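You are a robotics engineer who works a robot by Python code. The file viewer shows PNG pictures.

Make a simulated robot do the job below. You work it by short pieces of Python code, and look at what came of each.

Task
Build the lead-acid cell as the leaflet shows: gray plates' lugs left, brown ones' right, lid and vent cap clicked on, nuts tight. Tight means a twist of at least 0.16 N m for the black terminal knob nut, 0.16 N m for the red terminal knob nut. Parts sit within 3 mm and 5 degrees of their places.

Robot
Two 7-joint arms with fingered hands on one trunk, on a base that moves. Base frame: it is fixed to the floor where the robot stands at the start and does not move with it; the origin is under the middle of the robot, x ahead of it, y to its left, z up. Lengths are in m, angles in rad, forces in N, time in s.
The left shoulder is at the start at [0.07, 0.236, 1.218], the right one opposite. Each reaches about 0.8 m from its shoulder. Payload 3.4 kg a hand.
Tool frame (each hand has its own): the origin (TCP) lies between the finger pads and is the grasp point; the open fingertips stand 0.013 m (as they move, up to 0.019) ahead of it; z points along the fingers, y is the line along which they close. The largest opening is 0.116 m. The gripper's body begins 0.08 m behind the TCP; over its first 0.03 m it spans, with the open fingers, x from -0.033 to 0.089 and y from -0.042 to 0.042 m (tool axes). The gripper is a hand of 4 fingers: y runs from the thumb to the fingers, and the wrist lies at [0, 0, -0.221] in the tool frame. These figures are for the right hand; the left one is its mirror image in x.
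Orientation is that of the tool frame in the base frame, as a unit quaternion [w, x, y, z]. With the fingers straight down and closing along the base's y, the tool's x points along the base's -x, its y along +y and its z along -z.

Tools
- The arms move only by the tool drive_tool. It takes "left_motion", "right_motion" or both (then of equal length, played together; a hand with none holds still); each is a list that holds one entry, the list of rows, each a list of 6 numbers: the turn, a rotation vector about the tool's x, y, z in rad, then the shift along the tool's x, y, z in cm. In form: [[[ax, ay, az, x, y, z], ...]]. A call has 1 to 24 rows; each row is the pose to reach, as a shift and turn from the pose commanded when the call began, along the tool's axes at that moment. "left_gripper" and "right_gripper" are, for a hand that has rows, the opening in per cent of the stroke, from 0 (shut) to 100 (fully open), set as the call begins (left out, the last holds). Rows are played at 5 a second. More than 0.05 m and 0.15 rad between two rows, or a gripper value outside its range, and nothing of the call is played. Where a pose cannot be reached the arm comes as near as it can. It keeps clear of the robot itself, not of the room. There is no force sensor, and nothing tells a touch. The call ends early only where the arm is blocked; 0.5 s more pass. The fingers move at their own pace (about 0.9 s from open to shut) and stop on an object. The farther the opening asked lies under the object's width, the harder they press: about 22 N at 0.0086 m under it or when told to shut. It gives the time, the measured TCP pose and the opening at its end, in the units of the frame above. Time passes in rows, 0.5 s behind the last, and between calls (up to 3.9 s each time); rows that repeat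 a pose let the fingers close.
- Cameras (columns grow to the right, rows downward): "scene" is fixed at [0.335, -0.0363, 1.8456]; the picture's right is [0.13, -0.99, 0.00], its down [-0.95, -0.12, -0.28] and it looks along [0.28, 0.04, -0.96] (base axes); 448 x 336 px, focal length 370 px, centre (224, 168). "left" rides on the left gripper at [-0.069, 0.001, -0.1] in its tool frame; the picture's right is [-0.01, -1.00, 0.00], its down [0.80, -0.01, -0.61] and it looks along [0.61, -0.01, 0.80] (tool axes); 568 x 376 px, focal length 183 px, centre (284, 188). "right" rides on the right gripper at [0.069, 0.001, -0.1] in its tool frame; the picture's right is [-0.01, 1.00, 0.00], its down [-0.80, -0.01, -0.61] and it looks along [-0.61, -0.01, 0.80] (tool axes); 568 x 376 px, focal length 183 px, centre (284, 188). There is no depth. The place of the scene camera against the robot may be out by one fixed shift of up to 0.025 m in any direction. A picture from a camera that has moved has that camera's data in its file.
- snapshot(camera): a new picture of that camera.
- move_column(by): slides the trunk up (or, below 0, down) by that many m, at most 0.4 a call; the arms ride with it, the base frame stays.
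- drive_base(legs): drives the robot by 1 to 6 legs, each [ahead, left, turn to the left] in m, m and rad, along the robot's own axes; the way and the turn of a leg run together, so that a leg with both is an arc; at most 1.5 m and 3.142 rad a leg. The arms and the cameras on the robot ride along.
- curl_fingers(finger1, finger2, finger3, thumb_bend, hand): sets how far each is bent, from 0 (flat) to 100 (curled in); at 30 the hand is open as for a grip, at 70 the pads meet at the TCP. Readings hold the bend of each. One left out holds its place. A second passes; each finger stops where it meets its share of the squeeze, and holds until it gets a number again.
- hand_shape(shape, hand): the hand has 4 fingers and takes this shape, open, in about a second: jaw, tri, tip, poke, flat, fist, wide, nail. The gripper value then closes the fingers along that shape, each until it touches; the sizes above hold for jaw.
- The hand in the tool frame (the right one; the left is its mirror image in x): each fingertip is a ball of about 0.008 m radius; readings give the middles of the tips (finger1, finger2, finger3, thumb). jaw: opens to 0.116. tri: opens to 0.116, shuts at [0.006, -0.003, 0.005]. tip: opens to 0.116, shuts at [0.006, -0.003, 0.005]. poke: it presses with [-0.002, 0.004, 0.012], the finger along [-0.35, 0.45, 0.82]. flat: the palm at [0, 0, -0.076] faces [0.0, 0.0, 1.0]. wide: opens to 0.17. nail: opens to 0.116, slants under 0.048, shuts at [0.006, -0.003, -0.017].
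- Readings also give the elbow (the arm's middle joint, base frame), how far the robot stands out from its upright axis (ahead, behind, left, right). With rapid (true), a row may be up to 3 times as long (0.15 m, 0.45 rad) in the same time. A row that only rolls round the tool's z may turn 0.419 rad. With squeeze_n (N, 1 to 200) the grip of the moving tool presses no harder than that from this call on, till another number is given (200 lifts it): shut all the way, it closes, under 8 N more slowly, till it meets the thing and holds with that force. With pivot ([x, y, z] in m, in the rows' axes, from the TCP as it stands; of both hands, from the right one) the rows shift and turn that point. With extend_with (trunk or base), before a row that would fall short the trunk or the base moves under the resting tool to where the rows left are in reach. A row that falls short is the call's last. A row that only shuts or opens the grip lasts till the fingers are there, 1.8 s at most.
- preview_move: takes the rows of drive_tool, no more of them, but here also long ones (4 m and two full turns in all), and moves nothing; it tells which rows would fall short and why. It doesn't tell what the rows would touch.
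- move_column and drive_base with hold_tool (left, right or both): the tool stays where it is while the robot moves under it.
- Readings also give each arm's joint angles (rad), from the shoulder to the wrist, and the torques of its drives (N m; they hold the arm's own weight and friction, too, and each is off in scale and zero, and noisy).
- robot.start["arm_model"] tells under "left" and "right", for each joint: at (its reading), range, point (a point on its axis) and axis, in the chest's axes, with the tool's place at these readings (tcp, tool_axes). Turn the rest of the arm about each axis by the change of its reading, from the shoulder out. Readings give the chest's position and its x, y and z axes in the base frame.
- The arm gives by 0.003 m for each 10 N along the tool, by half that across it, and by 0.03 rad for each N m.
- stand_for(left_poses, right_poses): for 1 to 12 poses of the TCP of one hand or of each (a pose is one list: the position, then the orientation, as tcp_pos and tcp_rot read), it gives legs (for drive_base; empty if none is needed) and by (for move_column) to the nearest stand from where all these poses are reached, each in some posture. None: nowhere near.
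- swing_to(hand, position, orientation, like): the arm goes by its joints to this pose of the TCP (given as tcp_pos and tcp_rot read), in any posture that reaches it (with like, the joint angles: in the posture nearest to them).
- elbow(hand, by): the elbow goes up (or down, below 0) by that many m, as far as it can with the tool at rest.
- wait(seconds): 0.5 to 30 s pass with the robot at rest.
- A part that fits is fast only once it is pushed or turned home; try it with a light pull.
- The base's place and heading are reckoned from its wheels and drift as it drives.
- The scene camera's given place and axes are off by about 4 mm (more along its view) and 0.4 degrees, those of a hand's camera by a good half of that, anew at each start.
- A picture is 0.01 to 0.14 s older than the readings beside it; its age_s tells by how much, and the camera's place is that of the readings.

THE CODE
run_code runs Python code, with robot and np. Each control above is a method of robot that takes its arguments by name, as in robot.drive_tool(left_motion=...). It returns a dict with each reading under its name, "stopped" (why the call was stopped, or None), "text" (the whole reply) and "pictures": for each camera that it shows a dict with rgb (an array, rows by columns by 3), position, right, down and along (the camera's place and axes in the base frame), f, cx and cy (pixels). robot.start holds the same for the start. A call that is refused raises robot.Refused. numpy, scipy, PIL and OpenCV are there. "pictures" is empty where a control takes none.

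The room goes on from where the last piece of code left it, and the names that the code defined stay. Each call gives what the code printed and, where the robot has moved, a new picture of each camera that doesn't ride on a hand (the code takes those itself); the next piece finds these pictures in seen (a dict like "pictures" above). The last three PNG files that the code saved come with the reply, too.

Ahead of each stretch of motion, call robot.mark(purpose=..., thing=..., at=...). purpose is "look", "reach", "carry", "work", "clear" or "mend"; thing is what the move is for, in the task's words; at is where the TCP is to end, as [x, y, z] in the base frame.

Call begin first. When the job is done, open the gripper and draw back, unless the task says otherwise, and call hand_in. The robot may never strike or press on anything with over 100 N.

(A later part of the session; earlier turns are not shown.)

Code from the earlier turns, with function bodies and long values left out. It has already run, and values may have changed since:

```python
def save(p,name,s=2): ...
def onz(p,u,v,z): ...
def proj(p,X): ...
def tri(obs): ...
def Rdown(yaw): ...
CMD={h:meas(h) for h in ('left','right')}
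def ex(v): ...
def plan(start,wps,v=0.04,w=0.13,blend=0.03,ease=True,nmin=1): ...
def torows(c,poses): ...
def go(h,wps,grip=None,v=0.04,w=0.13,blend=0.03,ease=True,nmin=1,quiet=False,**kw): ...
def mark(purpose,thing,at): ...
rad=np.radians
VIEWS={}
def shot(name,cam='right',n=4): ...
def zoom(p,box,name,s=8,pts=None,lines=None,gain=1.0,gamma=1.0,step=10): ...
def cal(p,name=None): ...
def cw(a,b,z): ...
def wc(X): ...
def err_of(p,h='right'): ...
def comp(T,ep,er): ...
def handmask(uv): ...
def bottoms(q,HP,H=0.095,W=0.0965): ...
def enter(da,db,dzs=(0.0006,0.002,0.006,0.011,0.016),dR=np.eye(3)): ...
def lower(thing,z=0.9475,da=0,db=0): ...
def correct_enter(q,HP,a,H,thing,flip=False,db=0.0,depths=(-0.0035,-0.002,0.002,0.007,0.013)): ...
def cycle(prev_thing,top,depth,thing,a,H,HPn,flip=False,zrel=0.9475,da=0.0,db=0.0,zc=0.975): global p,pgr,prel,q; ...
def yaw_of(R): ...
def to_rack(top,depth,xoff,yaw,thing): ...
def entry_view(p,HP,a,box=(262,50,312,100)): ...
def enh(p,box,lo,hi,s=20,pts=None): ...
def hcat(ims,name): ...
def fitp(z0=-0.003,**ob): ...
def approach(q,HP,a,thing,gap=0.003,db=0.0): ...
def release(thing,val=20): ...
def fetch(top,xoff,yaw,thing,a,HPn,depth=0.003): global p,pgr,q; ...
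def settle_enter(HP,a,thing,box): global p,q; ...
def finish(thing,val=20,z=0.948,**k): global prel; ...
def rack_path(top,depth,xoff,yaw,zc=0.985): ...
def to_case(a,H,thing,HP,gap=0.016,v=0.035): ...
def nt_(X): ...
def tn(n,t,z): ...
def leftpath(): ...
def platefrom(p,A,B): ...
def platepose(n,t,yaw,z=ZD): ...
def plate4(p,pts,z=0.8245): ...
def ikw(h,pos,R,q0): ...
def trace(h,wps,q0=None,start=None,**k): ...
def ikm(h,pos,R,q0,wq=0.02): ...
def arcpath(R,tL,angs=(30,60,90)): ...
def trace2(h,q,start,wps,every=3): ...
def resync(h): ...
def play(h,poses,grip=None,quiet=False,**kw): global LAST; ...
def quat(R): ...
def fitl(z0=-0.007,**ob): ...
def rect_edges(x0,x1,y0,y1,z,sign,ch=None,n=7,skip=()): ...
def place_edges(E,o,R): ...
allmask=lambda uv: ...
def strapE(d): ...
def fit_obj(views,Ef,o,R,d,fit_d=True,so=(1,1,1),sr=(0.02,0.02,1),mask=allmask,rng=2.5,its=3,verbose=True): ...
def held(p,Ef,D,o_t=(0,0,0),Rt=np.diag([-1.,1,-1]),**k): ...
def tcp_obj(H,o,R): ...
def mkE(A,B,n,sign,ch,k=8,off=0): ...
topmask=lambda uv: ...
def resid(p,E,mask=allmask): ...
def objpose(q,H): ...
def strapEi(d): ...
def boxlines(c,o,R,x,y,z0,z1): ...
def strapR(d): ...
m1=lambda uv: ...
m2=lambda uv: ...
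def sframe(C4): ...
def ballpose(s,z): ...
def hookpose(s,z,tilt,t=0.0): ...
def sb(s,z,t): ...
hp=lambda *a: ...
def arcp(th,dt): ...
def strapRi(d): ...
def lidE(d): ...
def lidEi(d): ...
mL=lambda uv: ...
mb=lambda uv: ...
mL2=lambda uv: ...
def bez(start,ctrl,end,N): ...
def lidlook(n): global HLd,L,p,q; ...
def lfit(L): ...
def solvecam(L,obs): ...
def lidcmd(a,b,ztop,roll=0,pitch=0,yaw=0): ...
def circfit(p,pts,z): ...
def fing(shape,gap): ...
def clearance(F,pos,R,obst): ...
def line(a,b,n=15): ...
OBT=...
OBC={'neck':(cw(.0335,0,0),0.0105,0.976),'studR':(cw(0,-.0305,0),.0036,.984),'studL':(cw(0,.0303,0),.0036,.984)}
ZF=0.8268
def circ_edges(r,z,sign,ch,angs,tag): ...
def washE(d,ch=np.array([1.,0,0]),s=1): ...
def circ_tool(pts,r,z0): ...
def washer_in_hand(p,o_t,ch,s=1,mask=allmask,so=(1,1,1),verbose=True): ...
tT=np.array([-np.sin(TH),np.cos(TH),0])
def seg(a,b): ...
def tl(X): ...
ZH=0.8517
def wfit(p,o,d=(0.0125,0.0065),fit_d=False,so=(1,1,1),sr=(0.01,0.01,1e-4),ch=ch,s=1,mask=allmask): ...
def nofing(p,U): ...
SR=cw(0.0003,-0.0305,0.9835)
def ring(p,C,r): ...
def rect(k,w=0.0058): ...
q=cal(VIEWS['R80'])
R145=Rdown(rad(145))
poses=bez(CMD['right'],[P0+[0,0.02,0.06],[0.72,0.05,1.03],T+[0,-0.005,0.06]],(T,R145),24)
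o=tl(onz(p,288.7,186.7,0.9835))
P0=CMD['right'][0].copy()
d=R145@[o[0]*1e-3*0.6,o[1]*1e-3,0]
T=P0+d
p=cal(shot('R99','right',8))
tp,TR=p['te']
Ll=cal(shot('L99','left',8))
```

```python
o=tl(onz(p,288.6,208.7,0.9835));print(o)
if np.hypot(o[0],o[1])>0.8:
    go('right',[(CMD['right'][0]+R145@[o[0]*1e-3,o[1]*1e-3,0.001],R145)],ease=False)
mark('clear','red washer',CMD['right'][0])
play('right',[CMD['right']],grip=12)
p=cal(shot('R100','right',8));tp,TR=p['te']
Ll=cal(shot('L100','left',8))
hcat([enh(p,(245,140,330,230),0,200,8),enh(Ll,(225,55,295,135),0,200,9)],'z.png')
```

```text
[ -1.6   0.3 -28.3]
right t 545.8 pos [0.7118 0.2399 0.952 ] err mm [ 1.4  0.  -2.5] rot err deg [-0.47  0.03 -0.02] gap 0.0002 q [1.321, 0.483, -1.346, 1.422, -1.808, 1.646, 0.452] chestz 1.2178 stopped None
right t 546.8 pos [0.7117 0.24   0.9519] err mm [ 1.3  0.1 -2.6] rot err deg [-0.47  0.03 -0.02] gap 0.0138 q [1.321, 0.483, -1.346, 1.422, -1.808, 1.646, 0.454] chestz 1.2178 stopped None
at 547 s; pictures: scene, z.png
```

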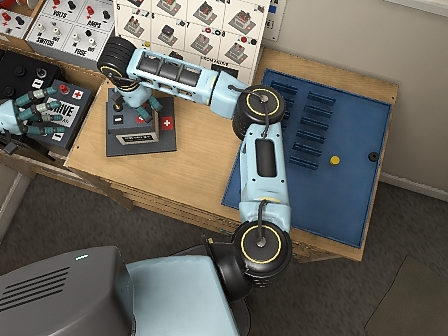

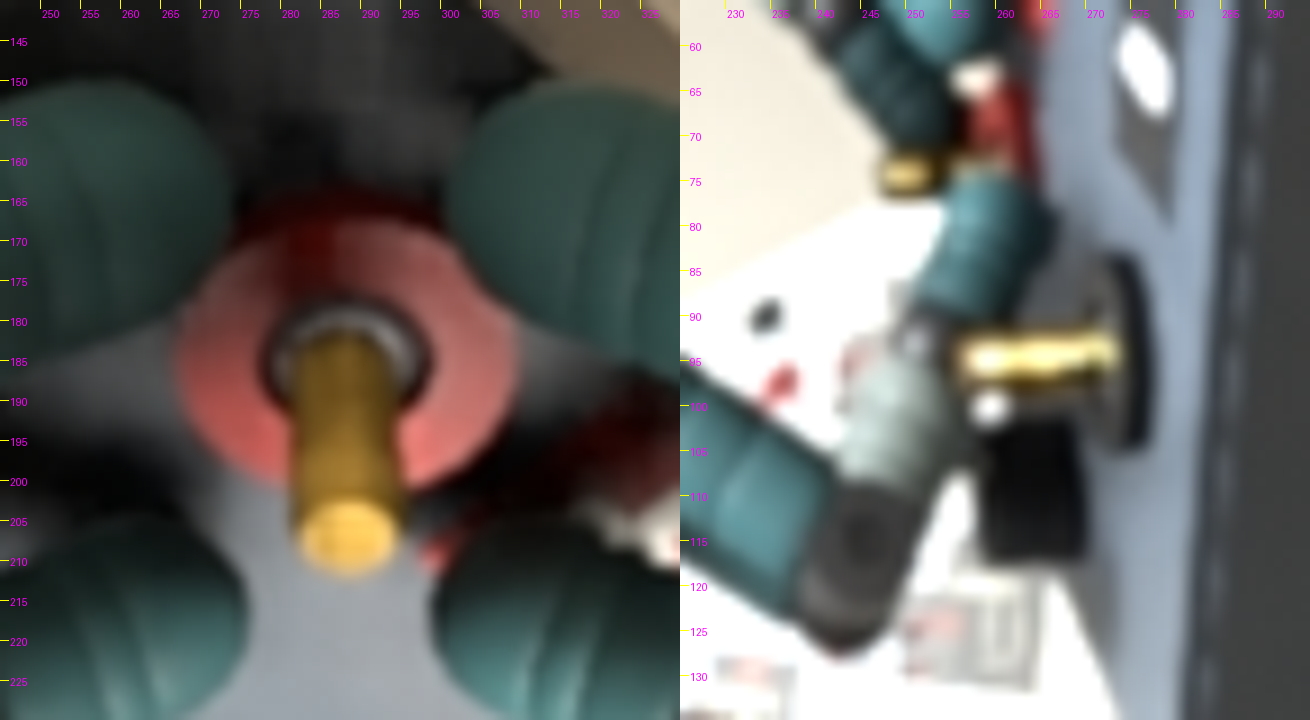

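```python
NKp=cw(0.0357,0.0001,0.976);OBC['neck']=(NKp[:2],0.012,0.976)
NB=np.array([0.705,-0.406,0.838]);NR=np.array([0.588,-0.071,0.838]);CP=np.array([0.677,-0.2955,0.84])
res={}
for nm,X in (('NB',NB),('NR',NR),('CP',CP)):
    L=[]
    for k,v in VIEWS.items():
        if v.get('cam')!='right' or 'tcp' not in v: continue
        q=cal(v);d=X-np.array(q['position'])
        if d@np.array(q['along'])<0.02: continue
        u=proj(q,X)
        if 10<u[0]<558 and 10<u[1]<290 and not(80<u[0]<510 and u[1]>195): L.append((round(float(d@np.array(q['along'])),3),k,np.round(u).astype(int).tolist(),round(float(np.degrees(np.arcsin(-d[2]/np.linalg.norm(d)))))))
    L.sort();res[nm]=L;print(nm,L[:12])
```

```text
NB [(0.063, 'R69', [383, 45], 67), (0.064, 'R70', [382, 51], 67), (0.079, 'R75', [99, 124], 43), (0.08, 'R73', [102, 122], 44), (0.08, 'R74', [102, 125], 44), (0.081, 'R76', [102, 126], 44), (0.082, 'R71', [362, 51], 72), (0.082, 'R77', [107, 120], 45), (0.092, 'R78', [124, 114], 48), (0.093, 'R68', [353, 54], 73), (0.104, 'R72', [145, 110], 52), (0.118, 'R96', [547, 182], 28)]
NR [(0.313, 'R4', [340, 189], 50), (0.469, 'R0', [338, 177], 53)]
CP [(0.124, 'R21', [98, 177], 35), (0.124, 'R22', [102, 173], 36), (0.132, 'R5', [238, 22], 78), (0.143, 'R23', [126, 155], 42), (0.143, 'R24', [126, 155], 42), (0.164, 'R20', [146, 151], 46), (0.189, 'R4', [250, 33], 81), (0.204, 'R19', [171, 142], 52), (0.333, 'R30', [552, 187], 27)]
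at 547 s; pictures: none, as the robot has not moved
```

```python
def crop(k,X,r,s,lo=0,hi=140):
    q=cal(VIEWS[k]);u=np.round(proj(q,X)).astype(int);return enh(q,(int(u[0]-r),int(u[1]-r),int(u[0]+r),int(u[1]+r)),lo,hi,s)
hcat([crop('R69',NB,52,6,0,110),crop('R75',NB,52,6,0,110)],'z1.png')
hcat([crop('R72',NB,40,7,0,110),crop('R92',NR,32,10,0,200)],'z2.png')
S=shot('S101','scene',8);Sc=cal(S)
hcat([enh(S,(222,160,282,210),0,230,12),enh(S,(225,30,265,66),60,255,14)],'z3.png')
```

```text
at 547 s; pictures: z1.png, z2.png, z3.png
```

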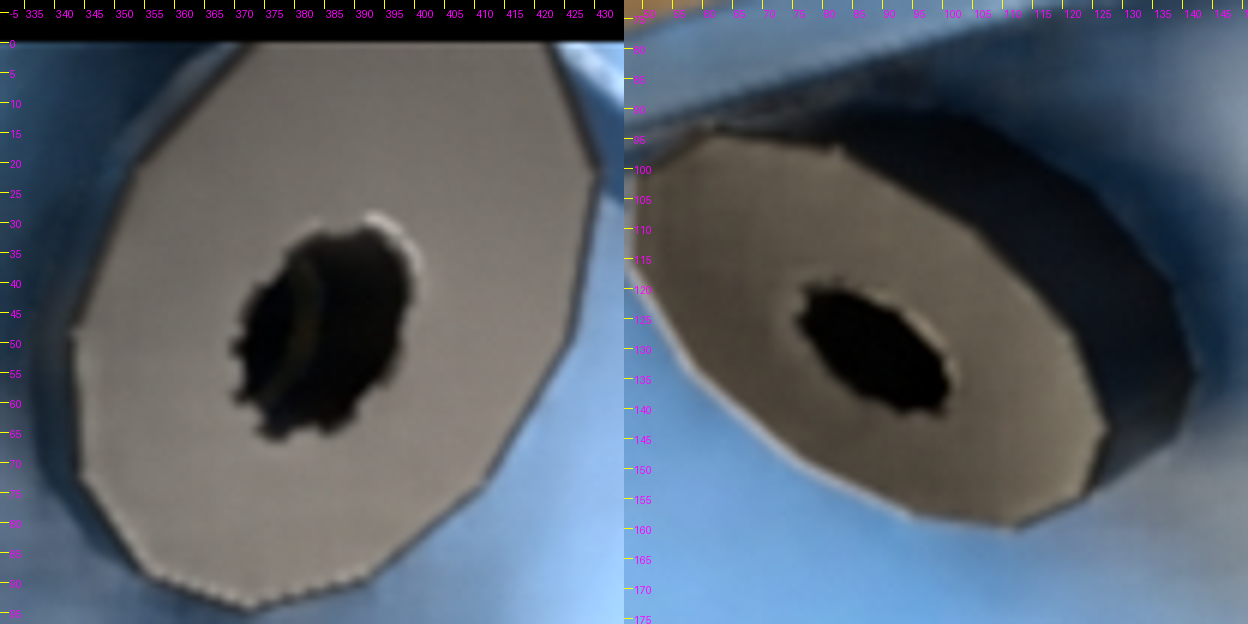

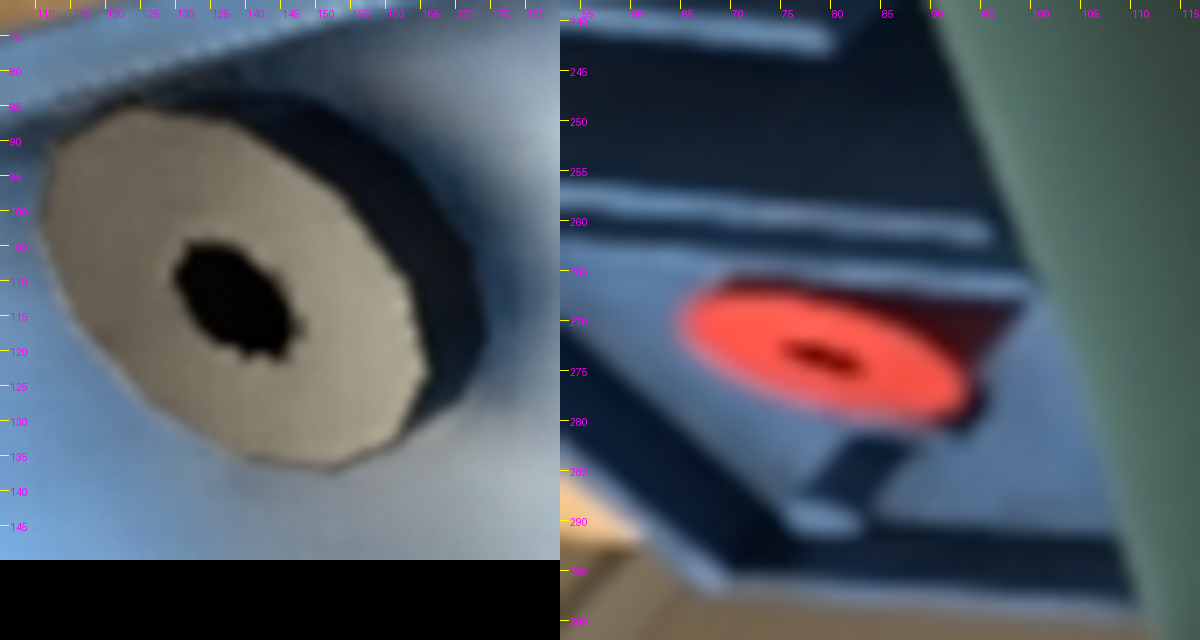

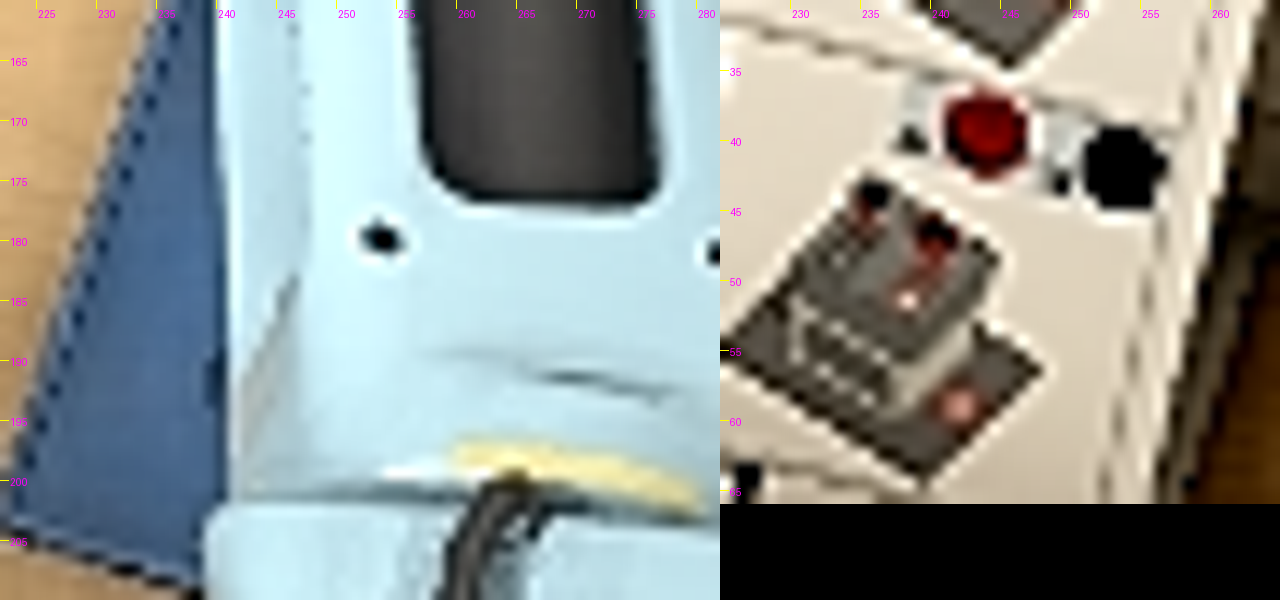

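```python
q=cal(VIEWS['R75']);q2=cal(VIEWS['R69']);q3=cal(VIEWS['R72'])
print('tri hole',tri([(q,89,130.3),(q2,384.3,48.5),(q3,137.3,112.8)]))
top=[(82.5,97.3),(105,111),(121.3,127.5),(127.2,143.3),(123.3,155),(111.5,160.3),(94.5,157.8),(75.5,148.5),(58,134),(61,93.3)]
bot=[(104,91.5),(124,103),(138,118.5),(142,133.5),(138.5,144.5)]
print('bot',np.round([onz(q,u,v,ZF) for u,v in bot],4))
for z in (0.840,0.842,0.844):
    print(z,circfit(q,top,z));print(np.round([onz(q,u,v,z)[:2] for u,v in top[:5]],4).tolist())
    print('  R69',circfit(q2,[(343.3,48.5),(345,72.5),(355.5,89),(372.5,94.8),(392.5,89.5),(411.5,74),(426,49.5),(430,21),(353.5,21)],z)[0],circfit(q2,[(370.5,50),(376,65),(386,64.5),(397,50),(399,38),(393,30.5),(380,33)],z)[0])
print('red',onz(cal(VIEWS['R92']),79.4,273.7,0.842))
q4=cal(VIEWS['S91']);hcat([enh(q4,(222,150,282,210),0,230,14)],'z.png')
print(onz(q4,251.3,180.2,0.842))
```

```text
tri hole (array([ 0.706 , -0.4056,  0.8429]), [array([ 0. , -0.2]), array([ 1.3, -2.7]), array([1.2, 1.3])])
bot [[ 0.7013 -0.416   0.8268]
 [ 0.6973 -0.4092  0.8268]
 [ 0.6971 -0.4017  0.8268]
 [ 0.7013 -0.3954  0.8268]
 [ 0.7078 -0.3917  0.8268]]
0.84 (array([ 0.7095, -0.4056,  0.0143]), array([-0.1, -0.3,  0.2,  0.1, -0. ,  0. , -0.1, -0.1,  0.2,  0.1]))
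[[0.6992, -0.4154], [0.6958, -0.4086], [0.6956, -0.4013], [0.6994, -0.3953], [0.7061, -0.3918]]
  R69 [ 0.7046 -0.405   0.014 ] [ 0.7048 -0.4051  0.0048]
0.842 (array([ 0.7072, -0.4055,  0.014 ]), array([-0.1, -0.3,  0.2,  0.1, -0. ,  0. , -0.1, -0.1,  0.2,  0.1]))
[[0.6971, -0.415], [0.6939, -0.4084], [0.6937, -0.4013], [0.6974, -0.3954], [0.7039, -0.392]]
  R69 [ 0.7054 -0.4048  0.0137] [ 0.7057 -0.4049  0.0047]
0.844 (array([ 0.705 , -0.4053,  0.0136]), array([-0.1, -0.3,  0.2,  0.1, -0. ,  0. , -0.1, -0.1,  0.2,  0.1]))
[[0.6951, -0.4146], [0.692, -0.4082], [0.6918, -0.4013], [0.6954, -0.3955], [0.7017, -0.3922]]
  R69 [ 0.7063 -0.4046  0.0133] [ 0.7065 -0.4047  0.0045]
red [ 0.5869 -0.0674  0.842 ]
[ 0.5861 -0.0695  0.842 ]
at 547 s; pictures: z.png
```

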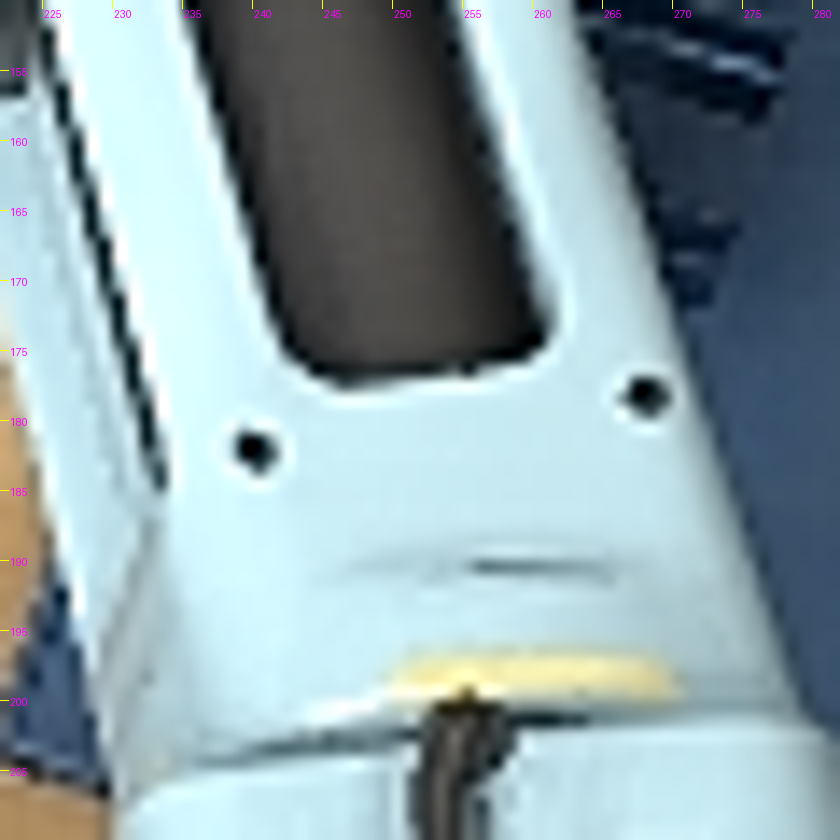

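```python
ks=[k for k,v in VIEWS.items() if v.get('cam')=='scene'];print(ks)
ims=[enh(VIEWS[k],(222,150,282,210),0,230,4) for k in ks[-14:]]
hcat(ims[:7],'z1.png');hcat(ims[7:],'z2.png')
q=cal(VIEWS['R72']);zoom(q,(40,20,260,150),'z3.png',5,gain=1.8,gamma=0.8)
```

```text
['S0', 'S2', 'tmpS', 'S5', 'Sx', 'S6', 'S7', 'S8', 'S9', 'S10', 'S11', 'S80', 'S91', 'S101']
at 547 s; pictures: z1.png, z2.png, z3.png
```

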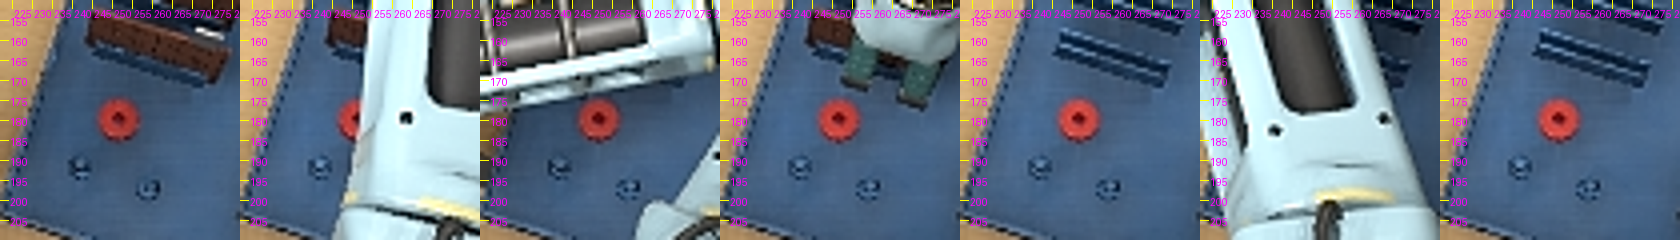

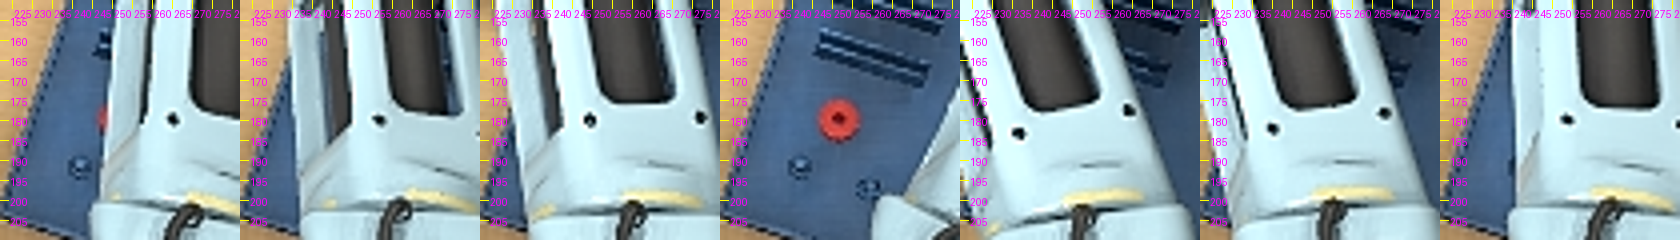

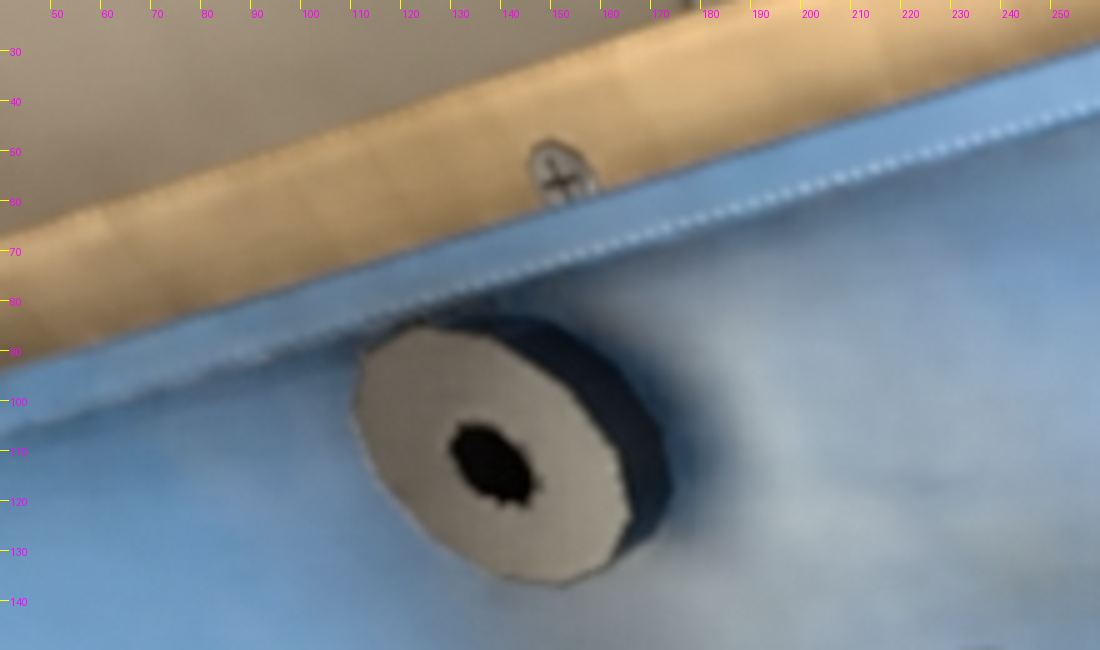

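```python
q=cal(VIEWS['R72']);N3=onz(q,137.5,112.8,0.843);print(N3)
for z in (0.835,0.838):
    for nm,(a,b) in dict(outer=((40,94.5),(260,28.5)),inner=((40,106.5),(260,40.5))).items():
        A,B=onz(q,*a,z),onz(q,*b,z);t=(B-A)/np.linalg.norm(B-A);print(z,nm,np.round(np.cross(t,N3-A)[2]*1e3,1),np.degrees(np.arctan2(t[1],t[0])))
q=cal(VIEWS['S10']);hcat([enh(q,(222,150,282,210),0,230,14)],'z.png')
NR=onz(q,251.7,179.6,0.843);print('NR',NR)
for nm,(u,v) in dict(p1=(242,191.3),p2=(259.2,196.7)).items():
    X=onz(q,u,v,0.845);OBT[nm]=(X[:2],0.0065,0.85);print(nm,X)
A,B=onz(q,247,159.2,ZH),onz(q,274,168,ZH);OBT['L7']=(seg(A-0.004*tT,B+0.004*tT),0.0068,ZH);print(A,B)
A,B=onz(q,236.5,155,0.835),onz(q,223.3,198,0.835);OBT['rimL']=(np.linspace(A,B,60),0.003,0.836);print(A,B)
for yaw in range(140,330,15):
    R=Rdown(rad(yaw));pos=NR.copy();pos[2]=0.8365+0.005
    print(yaw,[clearance(fing('jaw',g),pos,R,OBT) for g in (24,0)])
```

```text
[ 0.7059 -0.4063  0.843 ]
0.835 outer -19.6 170.0286703226459
0.835 inner -15.0 170.4154127668513
0.838 outer -19.4 170.0286703226459
0.838 inner -14.8 170.41541276685126
NR [ 0.5877 -0.0704  0.843 ]
p1 [ 0.5506 -0.0479  0.845 ]
p2 [ 0.5423 -0.0962  0.845 ]
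[ 0.6417 -0.0501  0.8517] [ 0.627  -0.1271  0.8517]
[ 0.6553 -0.0195  0.835 ] [0.527  0.0003 0.835 ]
140 [(np.float64(2.4), 'L7'), (np.float64(5.9), 'L7')]
155 [(np.float64(2.1), 'p2'), (np.float64(6.9), 'p2')]
170 [(np.float64(6.8), 'p2'), (np.float64(6.6), 'p1')]
185 [(np.float64(1.1), 'p1'), (np.float64(2.1), 'p1')]
200 [(np.float64(-5.1), 'p1'), (np.float64(-0.1), 'p1')]
215 [(np.float64(-3.6), 'p1'), (np.float64(2.4), 'p1')]
230 [(np.float64(-1.8), 'L7'), (np.float64(3.5), 'L7')]
245 [(np.float64(-0.4), 'L7'), (np.float64(5.0), 'L7')]
260 [(np.float64(-2.5), 'p1'), (np.float64(3.3), 'p1')]
275 [(np.float64(-5.5), 'p1'), (np.float64(-0.0), 'p1')]
290 [(np.float64(-1.8), 'L7'), (np.float64(1.5), 'p1')]
305 [(np.float64(-0.8), 'L7'), (np.float64(3.8), 'L7')]
320 [(np.float64(2.4), 'L7'), (np.float64(5.9), 'L7')]
at 547 s; pictures: z.png
```

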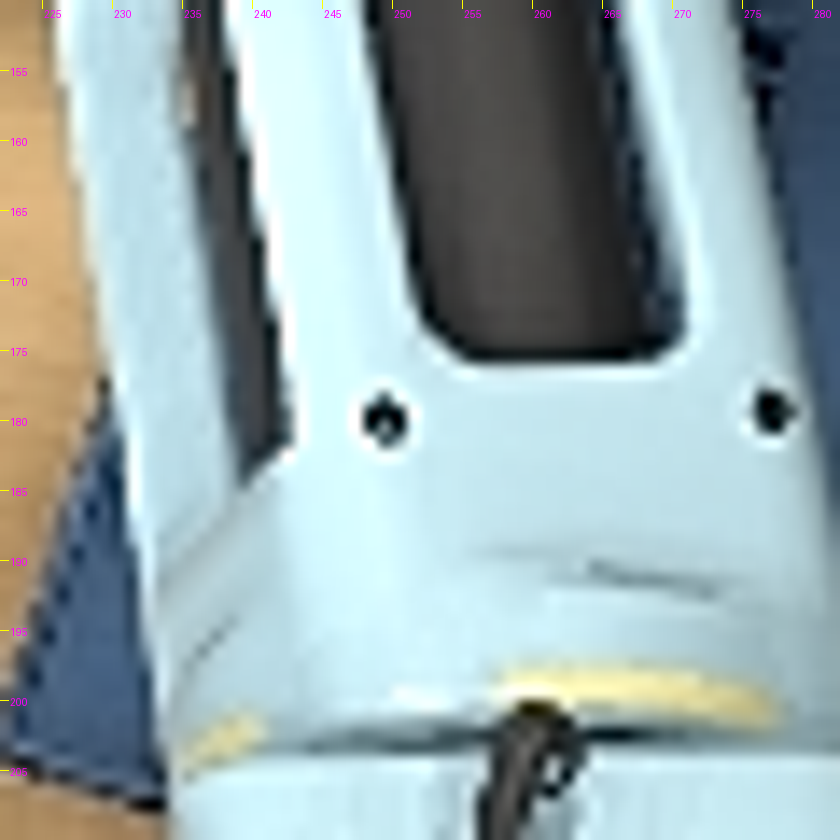

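```python
R168=Rdown(rad(168))
PA=NR.copy();PA[2]=0.885
P0=CMD['right'][0]
poses=bez(CMD['right'],[P0+[0,0,0.10],[0.66,0.08,1.04],PA+[0,0,0.08]],(PA,R168),16)
print(max(np.linalg.norm(np.diff([x[0] for x in poses],axis=0),axis=1)),[float(clearance(fing('nail',14),x[0],x[1],OBC)[0]) for x in poses[:8]],[ (round(float(wc(x[0])[1]),3),round(float(x[0][2]),3)) for x in poses[:8]])
print(robot.preview_move(right_motion=[torows(CMD['right'],poses+[(np.r_[PA[:2],z],R168) for z in (0.86,0.8415)])])['text'])
```

```text
0.04127344575422672 [7.7, 10.6, 18.6, 34.5, 56.5, 77.3, 97.4, 124.4] [(-0.03, 0.959), (-0.031, 0.97), (-0.038, 0.988), (-0.054, 1.006), (-0.08, 1.017), (-0.11, 1.02), (-0.143, 1.016), (-0.176, 1.008)]
every row is in reach
right fingertips at the last pose, as now bent (base frame): [[0.602, -0.089, 0.859], [0.565, -0.081, 0.859], [0.572, -0.051, 0.86], [0.609, -0.059, 0.859]]
at 547 s; pictures: scene
```

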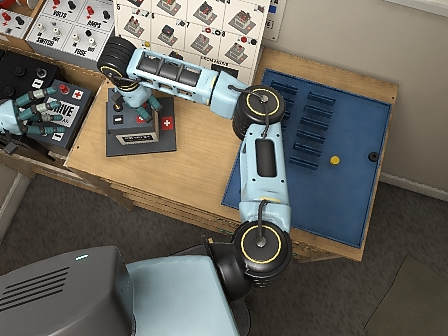

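```python
am=robot.start['arm_model']['right']
print({k:(v if k!='joints' else None) for k,v in am.items()} if isinstance(am,dict) else am)
if isinstance(am,dict) and 'joints' in am:
    for j in am['joints']:print(j)
SH=np.array([0.363,-0.085,1.217])
print([round(float(np.linalg.norm(x[0]+[0,0,0.221]-SH)),3) for x in poses])
```

```text
{'at': [1.48615, 0.93026, -1.02817, 2.06298, -1.38282, 2.01027, 2.73161], 'range': [[-1.15192, 2.96706], [-0.40143, 2.56563], [-2.56563, 2.56563], [0.03491, 2.51327], [-2.86234, 2.86234], [-2.00713, 2.00713], [-3.00197, 3.00197]], 'point': [[0.0666, -0.1686, 0.0004], [0.0666, -0.2355, 0.0004], [0.1155, -0.3013, -0.0036], [0.2503, -0.4402, 0.0003], [0.3101, -0.3729, 0.0467], [0.3841, -0.2016, 0.1348], [0.3844, -0.2016, 0.0798]], 'axis': [[0.0, -1.0, 0.0005], [-0.0818, -0.0005, -0.9967], [0.5956, -0.8018, -0.0485], [-0.3427, -0.3082, 0.8875], [0.3589, 0.8301, 0.4268], [-0.9169, 0.399, -0.005], [0.0052, -0.0006, -1.0]], 'slides': [False, False, False, False, False, False, False], 'tcp': [0.3853, -0.2017, -0.0866], 'tool_axes': [[-1.0, 0.0004, -0.0052], [0.0004, 1.0, -0.0005], [0.0052, -0.0006, -1.0]]}
[0.477, 0.475, 0.467, 0.45, 0.425, 0.394, 0.361, 0.329, 0.299, 0.274, 0.256, 0.246, 0.243, 0.246, 0.249, 0.251]
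at 547 s; pictures: none, as the robot has not moved
```

```python
PA=np.r_[NR[:2]+[0.010,0],0.880]
poses=bez(CMD['right'],[P0+[0,0,0.10],[0.69,0.08,1.04],PA+[0.04,0.01,0.06]],(PA,R168),16)
print([round(float(np.linalg.norm(x[0]+[0,0,0.221]-SH)),3) for x in poses],max(np.linalg.norm(np.diff([x[0] for x in poses],axis=0),axis=1)))
mark('reach','red terminal knob nut',NR)
ok=play('right',poses)
if ok:
    LAST=robot.hand_shape(shape='jaw',hand='right')
p=cal(shot('R102','right',8));tp,TR=p['te'];print(tp,err_of(p),p['tips'])
save(p,'r.png',2)
Ll=cal(shot('L102','left',8))
hcat([enh(p,(245,90,330,180),0,200,8),enh(Ll,(225,55,295,135),0,200,9)],'z.png')
```

```text
[0.477, 0.475, 0.469, 0.454, 0.432, 0.405, 0.377, 0.349, 0.324, 0.303, 0.287, 0.276, 0.269, 0.265, 0.263, 0.262] 0.040527648281395844
right t 551.1 pos [ 0.597  -0.0707  0.8804] err mm [-0.7 -0.3  0.4] rot err deg [-0.44  0.16 -0.29] gap 0.0139 q [0.965, 1.716, -1.466, 2.426, -1.906, 1.194, -0.07] chestz 1.2153 stopped None
[ 0.5978 -0.0699  0.8803] (array([0.0001, 0.0005, 0.0003]), array([-0.0073,  0.0037, -0.0055])) [[ 0.0185  0.0624  0.0054]
 [-0.0183  0.0633  0.0055]
 [-0.0195 -0.063   0.0053]
 [ 0.0177 -0.065   0.0053]]
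at 552 s; pictures: scene, r.png, z.png
```

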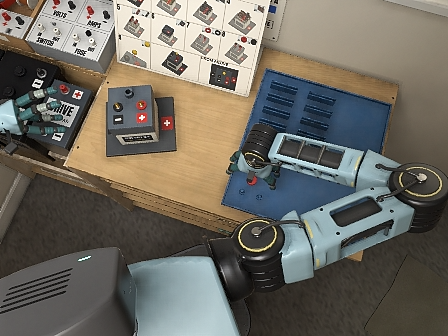

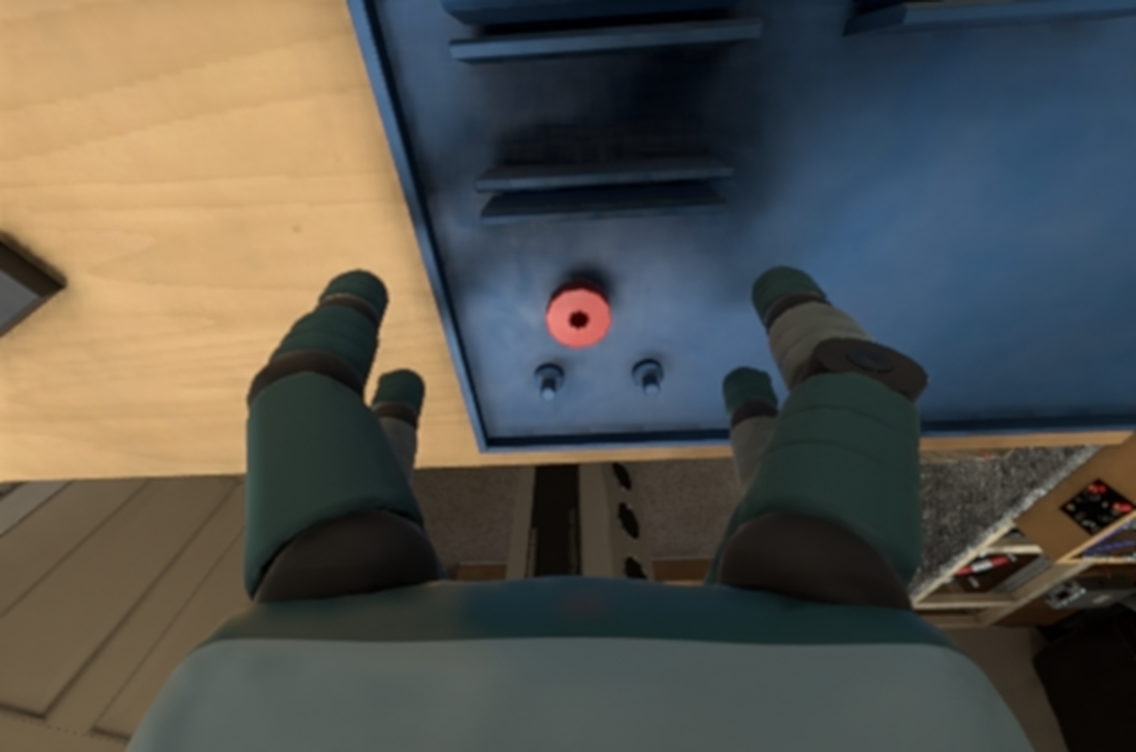

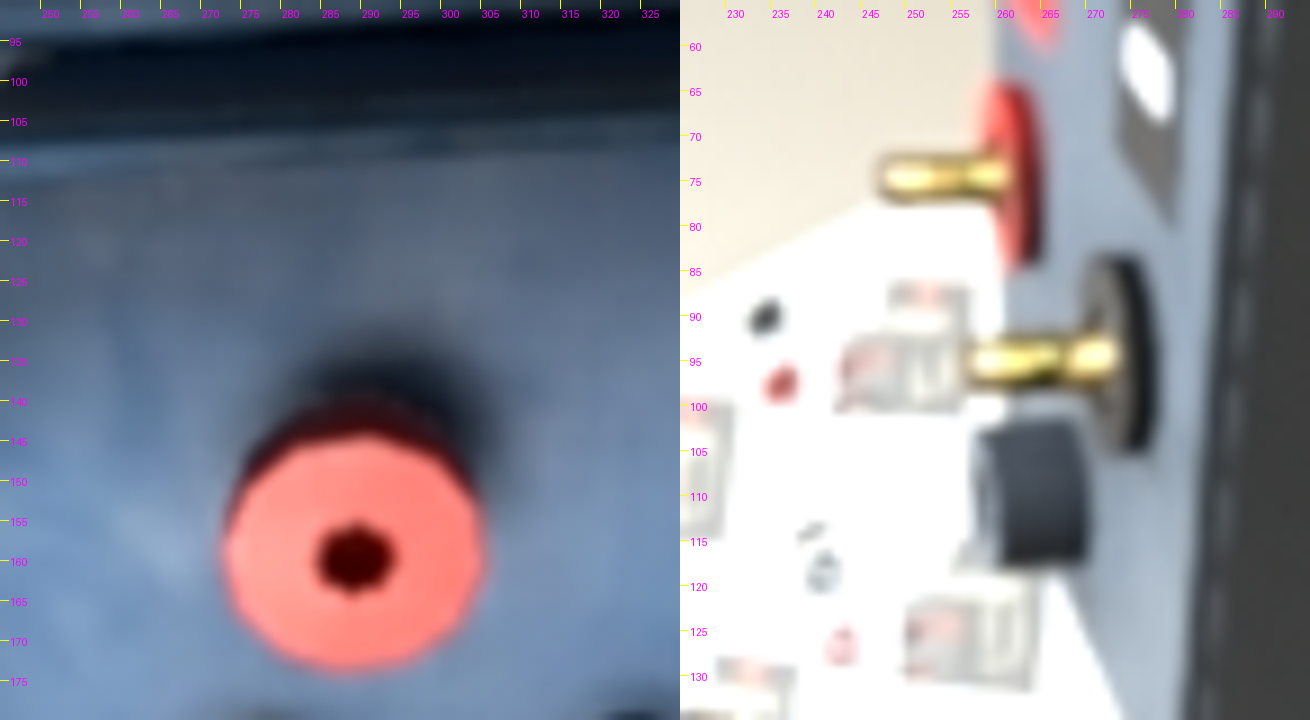

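```python
c,r=circfit(p,[(273,159),(275.5,151.3),(282,145.8),(290.8,144.2),(298.8,147.2),(304,153),(305.5,160.5),(302.3,167.6),(296,172.5),(288.5,174),(281,172),(275.5,166.5)],0.843);print(c,r)
NR=np.r_[c[:2],0.843];ep,er=err_of(p)
T=NR.copy();T[2]=0.8428
R168c=ex(-er*[1,1,0])@R168
mark('reach','red terminal knob nut',T)
go('right',[(np.r_[T[:2]+[0.002,0],0.864],R168c,0.008),(T,R168c,0.007)],grip=21,blend=0.005)
p=cal(shot('R103','right',8));tp,TR=p['te'];print(tp,err_of(p),p['tips'])
hcat([enh(p,(235,115,335,215),0,200,10)],'z.png')
```

```text
[ 0.5895 -0.0702  0.0138] [-0.2  0.   0.2  0.3 -0.1 -0.2 -0.1 -0.1  0.2  0.3  0.1 -0.4]
right t 554.1 pos [ 0.589  -0.0713  0.8418] err mm [-0.5 -1.1 -1. ] rot err deg [-0.32  0.09 -0.29] gap 0.0246 q [0.887, 1.656, -1.532, 2.381, -2.035, 1.098, -0.01] chestz 1.2153 stopped None
[ 0.5901 -0.0701  0.8422] (array([ 0.0006,  0.0001, -0.0006]), array([-0.0046,  0.0026, -0.0052])) [[ 0.0188  0.0205  0.0049]
 [-0.0188  0.0191  0.0045]
 [-0.0194 -0.019   0.0046]
 [ 0.0188 -0.019   0.0038]]
at 554 s; pictures: scene, z.png
```

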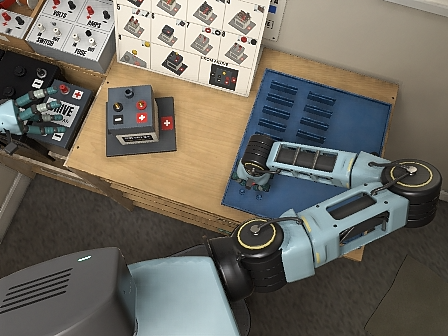

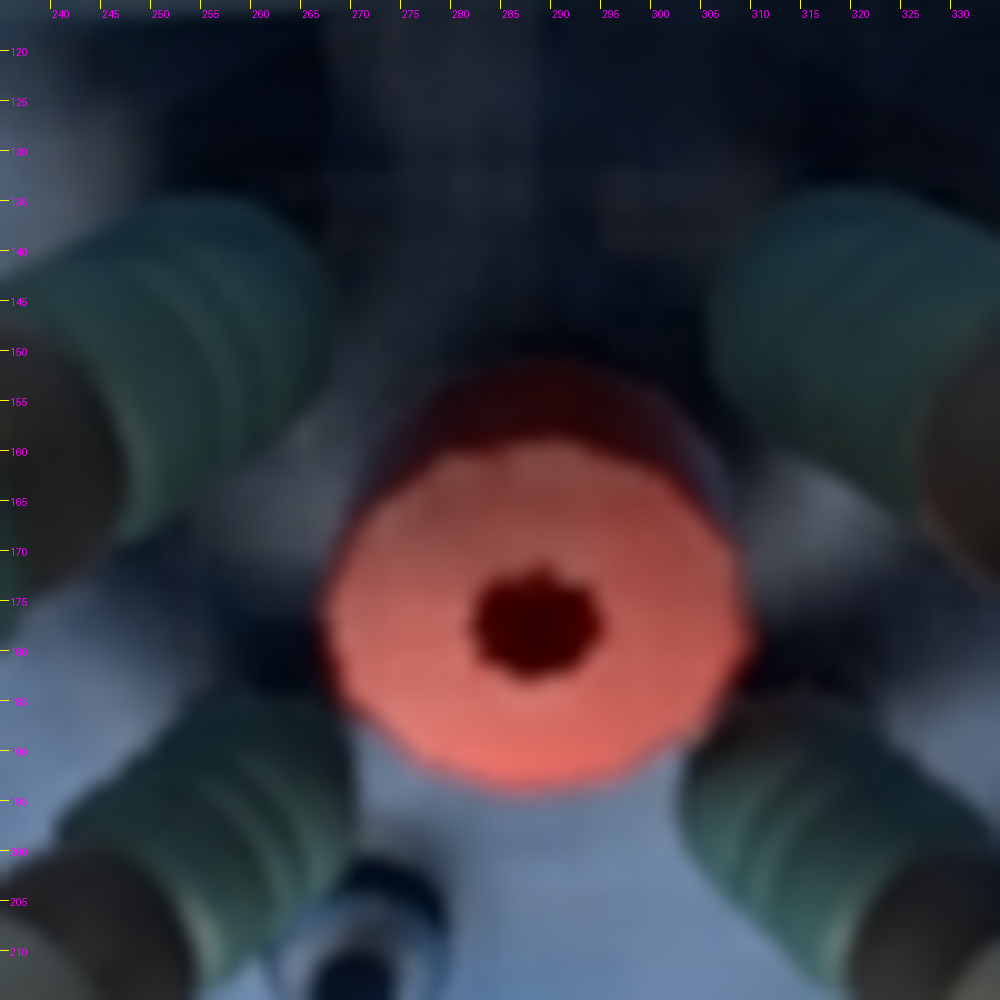

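```python
pts=[(267,175.7),(270.5,166.7),(279,160.3),(290,158.6),(301,162.3),(308,170.3),(310.3,179.5),(305.5,187.8),(297,193.3),(287,194.6),(277,192),(269.5,185)]
q=cal(VIEWS['R102'])
for z in (0.838,0.843):
    c,r=circfit(p,pts,z);c2,_=circfit(q,[(273,159),(275.5,151.3),(282,145.8),(290.8,144.2),(298.8,147.2),(304,153),(305.5,160.5),(302.3,167.6),(296,172.5),(288.5,174),(281,172),(275.5,166.5)],z);print(z,c,c2,tl(np.r_[c[:2],z]),r)
X=onz(p,290,158.6,0.843);print([ (z,np.round(proj(p,np.r_[X[:2],z]),1)) for z in (0.8268,0.831,0.833)])
```

```text
0.838 [ 0.5862 -0.07    0.0148] [ 0.5868 -0.0698  0.0143] [-3.8  0.7  4.2] [-0.1  0.1  0.2  0.1 -0.2 -0.4  0.3  0.1  0.1 -0.  -0.  -0.2]
0.843 [ 0.5895 -0.0706  0.014 ] [ 0.5895 -0.0702  0.0138] [-0.4  0.6 -0.8] [-0.1  0.1  0.2  0.1 -0.2 -0.4  0.3  0.1  0.1 -0.  -0.  -0.2]
[(0.8268, array([289.6, 147.1])), (0.831, array([289.7, 149.9])), (0.833, array([289.8, 151.2]))]
at 554 s; pictures: none, as the robot has not moved
```

```python
P0=CMD['right'][0].copy()+R168@[-0.0003,0.0005,0]
mark('carry','red terminal knob nut',np.r_[SR[:2],0.99])
poses=[(P0,R168c)]*4+plan((P0,R168c),[(P0+[0.0,0,0.012],R168c,0.006),(P0+[0.012,0,0.036],R168c,0.010)],blend=0.006)
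play('right',poses,grip=0,squeeze_n=200)
p=cal(shot('R104','right',8));tp,TR=p['te'];print(tp,err_of(p),p['tips'],LAST['right_bend'])
hcat([enh(p,(235,115,335,215),0,200,10)],'z.png')
```

```text
right t 558.0 pos [ 0.6004 -0.0716  0.8799] err mm [-0.7 -1.   1.1] rot err deg [-0.19  0.19 -0.29] gap 0.0 q [0.944, 1.717, -1.445, 2.416, -1.902, 1.178, -0.079] chestz 1.2153 stopped None
[ 0.6011 -0.0705  0.8802] (array([-0.    ,  0.0002,  0.0014]), array([-0.0031,  0.0028, -0.005 ])) [[ 0.0184  0.0046  0.0041]
 [-0.0186  0.0058  0.0043]
 [-0.0194  0.0004 -0.0003]
 [ 0.0205 -0.0015  0.001 ]] [72.0, 71.0, 75.0, 76.0]
at 558 s; pictures: scene, z.png
```

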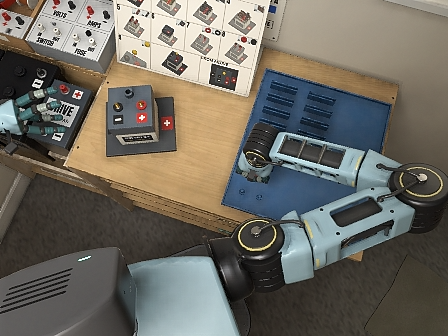

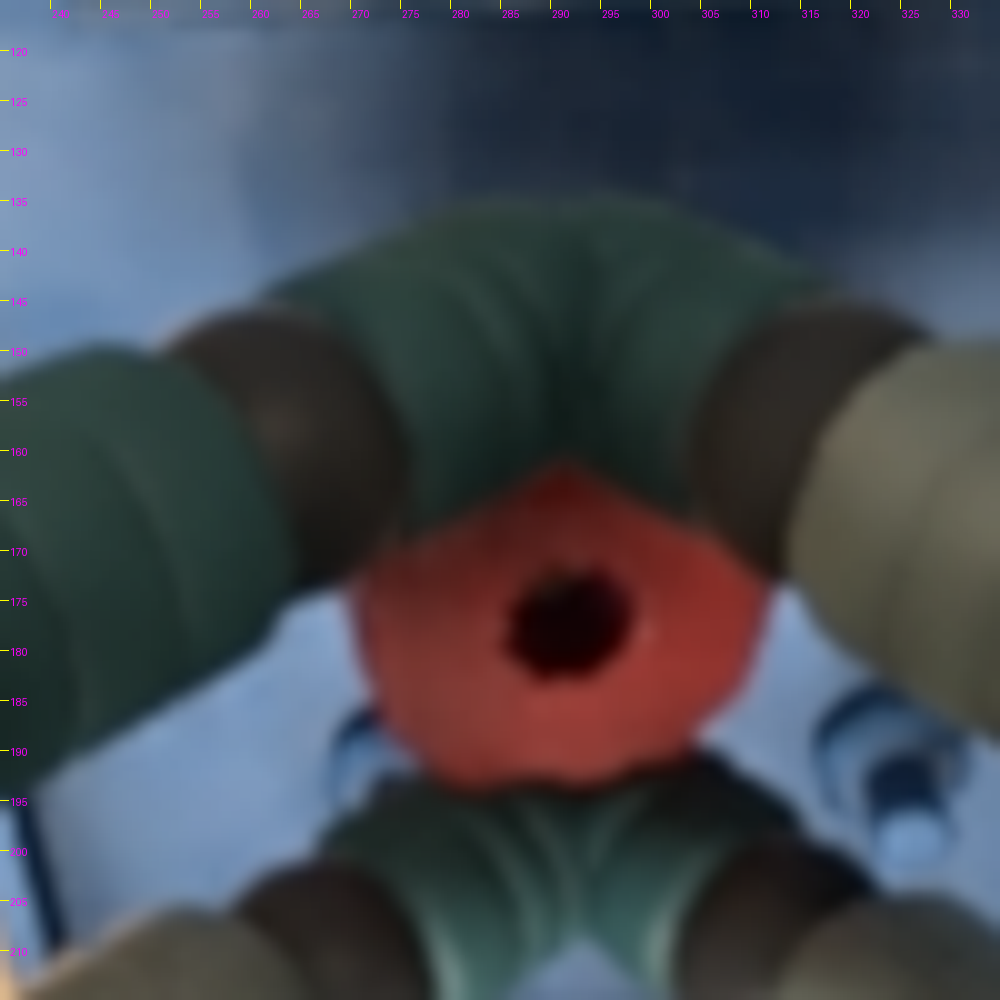

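```python
LAST=robot.curl_fingers(finger3=72,thumb_bend=72,hand='right')
p=cal(shot('R105','right',8));tp,TR=p['te'];print(tp,p['tips'],LAST['right_bend'])
hcat([enh(p,(245,125,335,215),0,200,10)],'z.png')
```

```text
[ 0.601  -0.0705  0.8792] [[ 0.0194 -0.0067 -0.0006]
 [-0.0182 -0.0135 -0.0093]
 [-0.0189 -0.0166  0.0076]
 [ 0.0192 -0.0129  0.0065]] [77.0, 83.0, 63.0, 69.0]
at 559 s; pictures: scene, z.png
```

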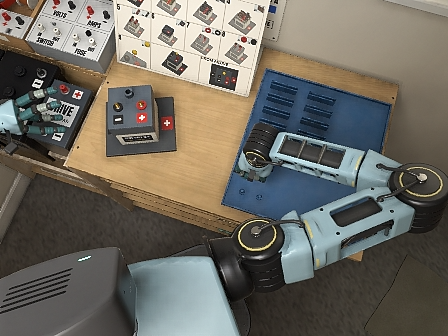

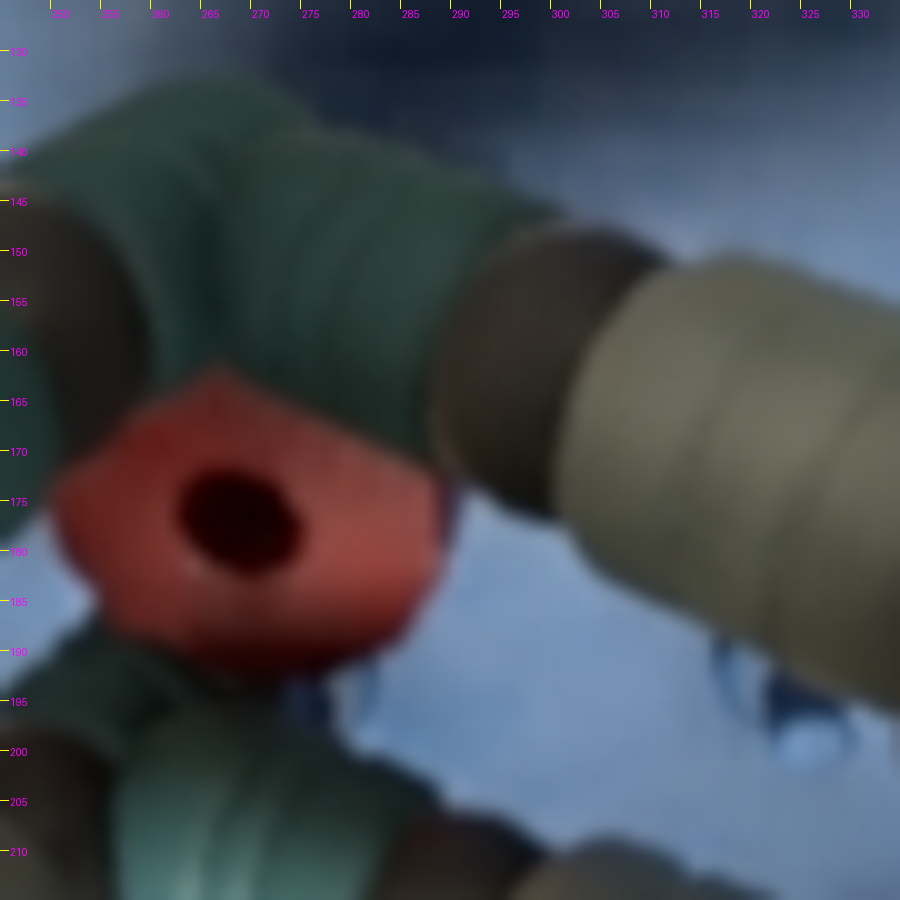

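```python
T=NR+R168@[0,0.0123,0];T[2]=0.8448
mark('mend','red terminal knob nut',T)
go('right',[(np.r_[T[:2]+[0.001,0],0.858],R168c,0.010),(T,R168c,0.005)],blend=0.005)
p=cal(shot('R106a','right',4));print(p['tips'])
T2=NR.copy();T2[2]=0.8430
poses=[(T,R168c)]*2+plan((T,R168c),[(T2,R168c,0.005)])
play('right',poses,grip=33)
p=cal(shot('R106','right',8));tp,TR=p['te'];print(tp,err_of(p),p['tips'],LAST['right_bend'])
hcat([enh(VIEWS['R106a'],(235,115,335,215),0,200,6),enh(p,(235,115,335,215),0,200,8)],'z.png')
```

```text
right t 561.3 pos [ 0.5855 -0.082   0.8454] err mm [-1.4  0.3  0.6] rot err deg [-0.19  0.19 -0.29] gap 0.0 q [0.862, 1.71, -1.524, 2.396, -2.028, 1.068, -0.042] chestz 1.2153 stopped None
[[ 0.0194 -0.0067 -0.0006]
 [-0.0185 -0.015  -0.0083]
 [-0.0193 -0.0179  0.0076]
 [ 0.0192 -0.0129  0.0065]]
right t 563.4 pos [ 0.5889 -0.0699  0.8443] err mm [-0.6  0.3  1.3] rot err deg [-0.32  0.09 -0.29] gap 0.0389 q [0.867, 1.66, -1.511, 2.384, -2.033, 1.096, -0.012] chestz 1.2153 stopped None
[ 0.5893 -0.0698  0.8442] (array([-0.0002,  0.0004,  0.0012]), array([-0.0043,  0.0026, -0.0055])) [[ 0.019   0.0275  0.005 ]
 [-0.0197  0.0272  0.0055]
 [-0.02   -0.0276  0.006 ]
 [ 0.0182 -0.0269  0.0047]] [57.0, 57.0, 57.0, 57.0]
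at 563 s; pictures: scene, z.png
```

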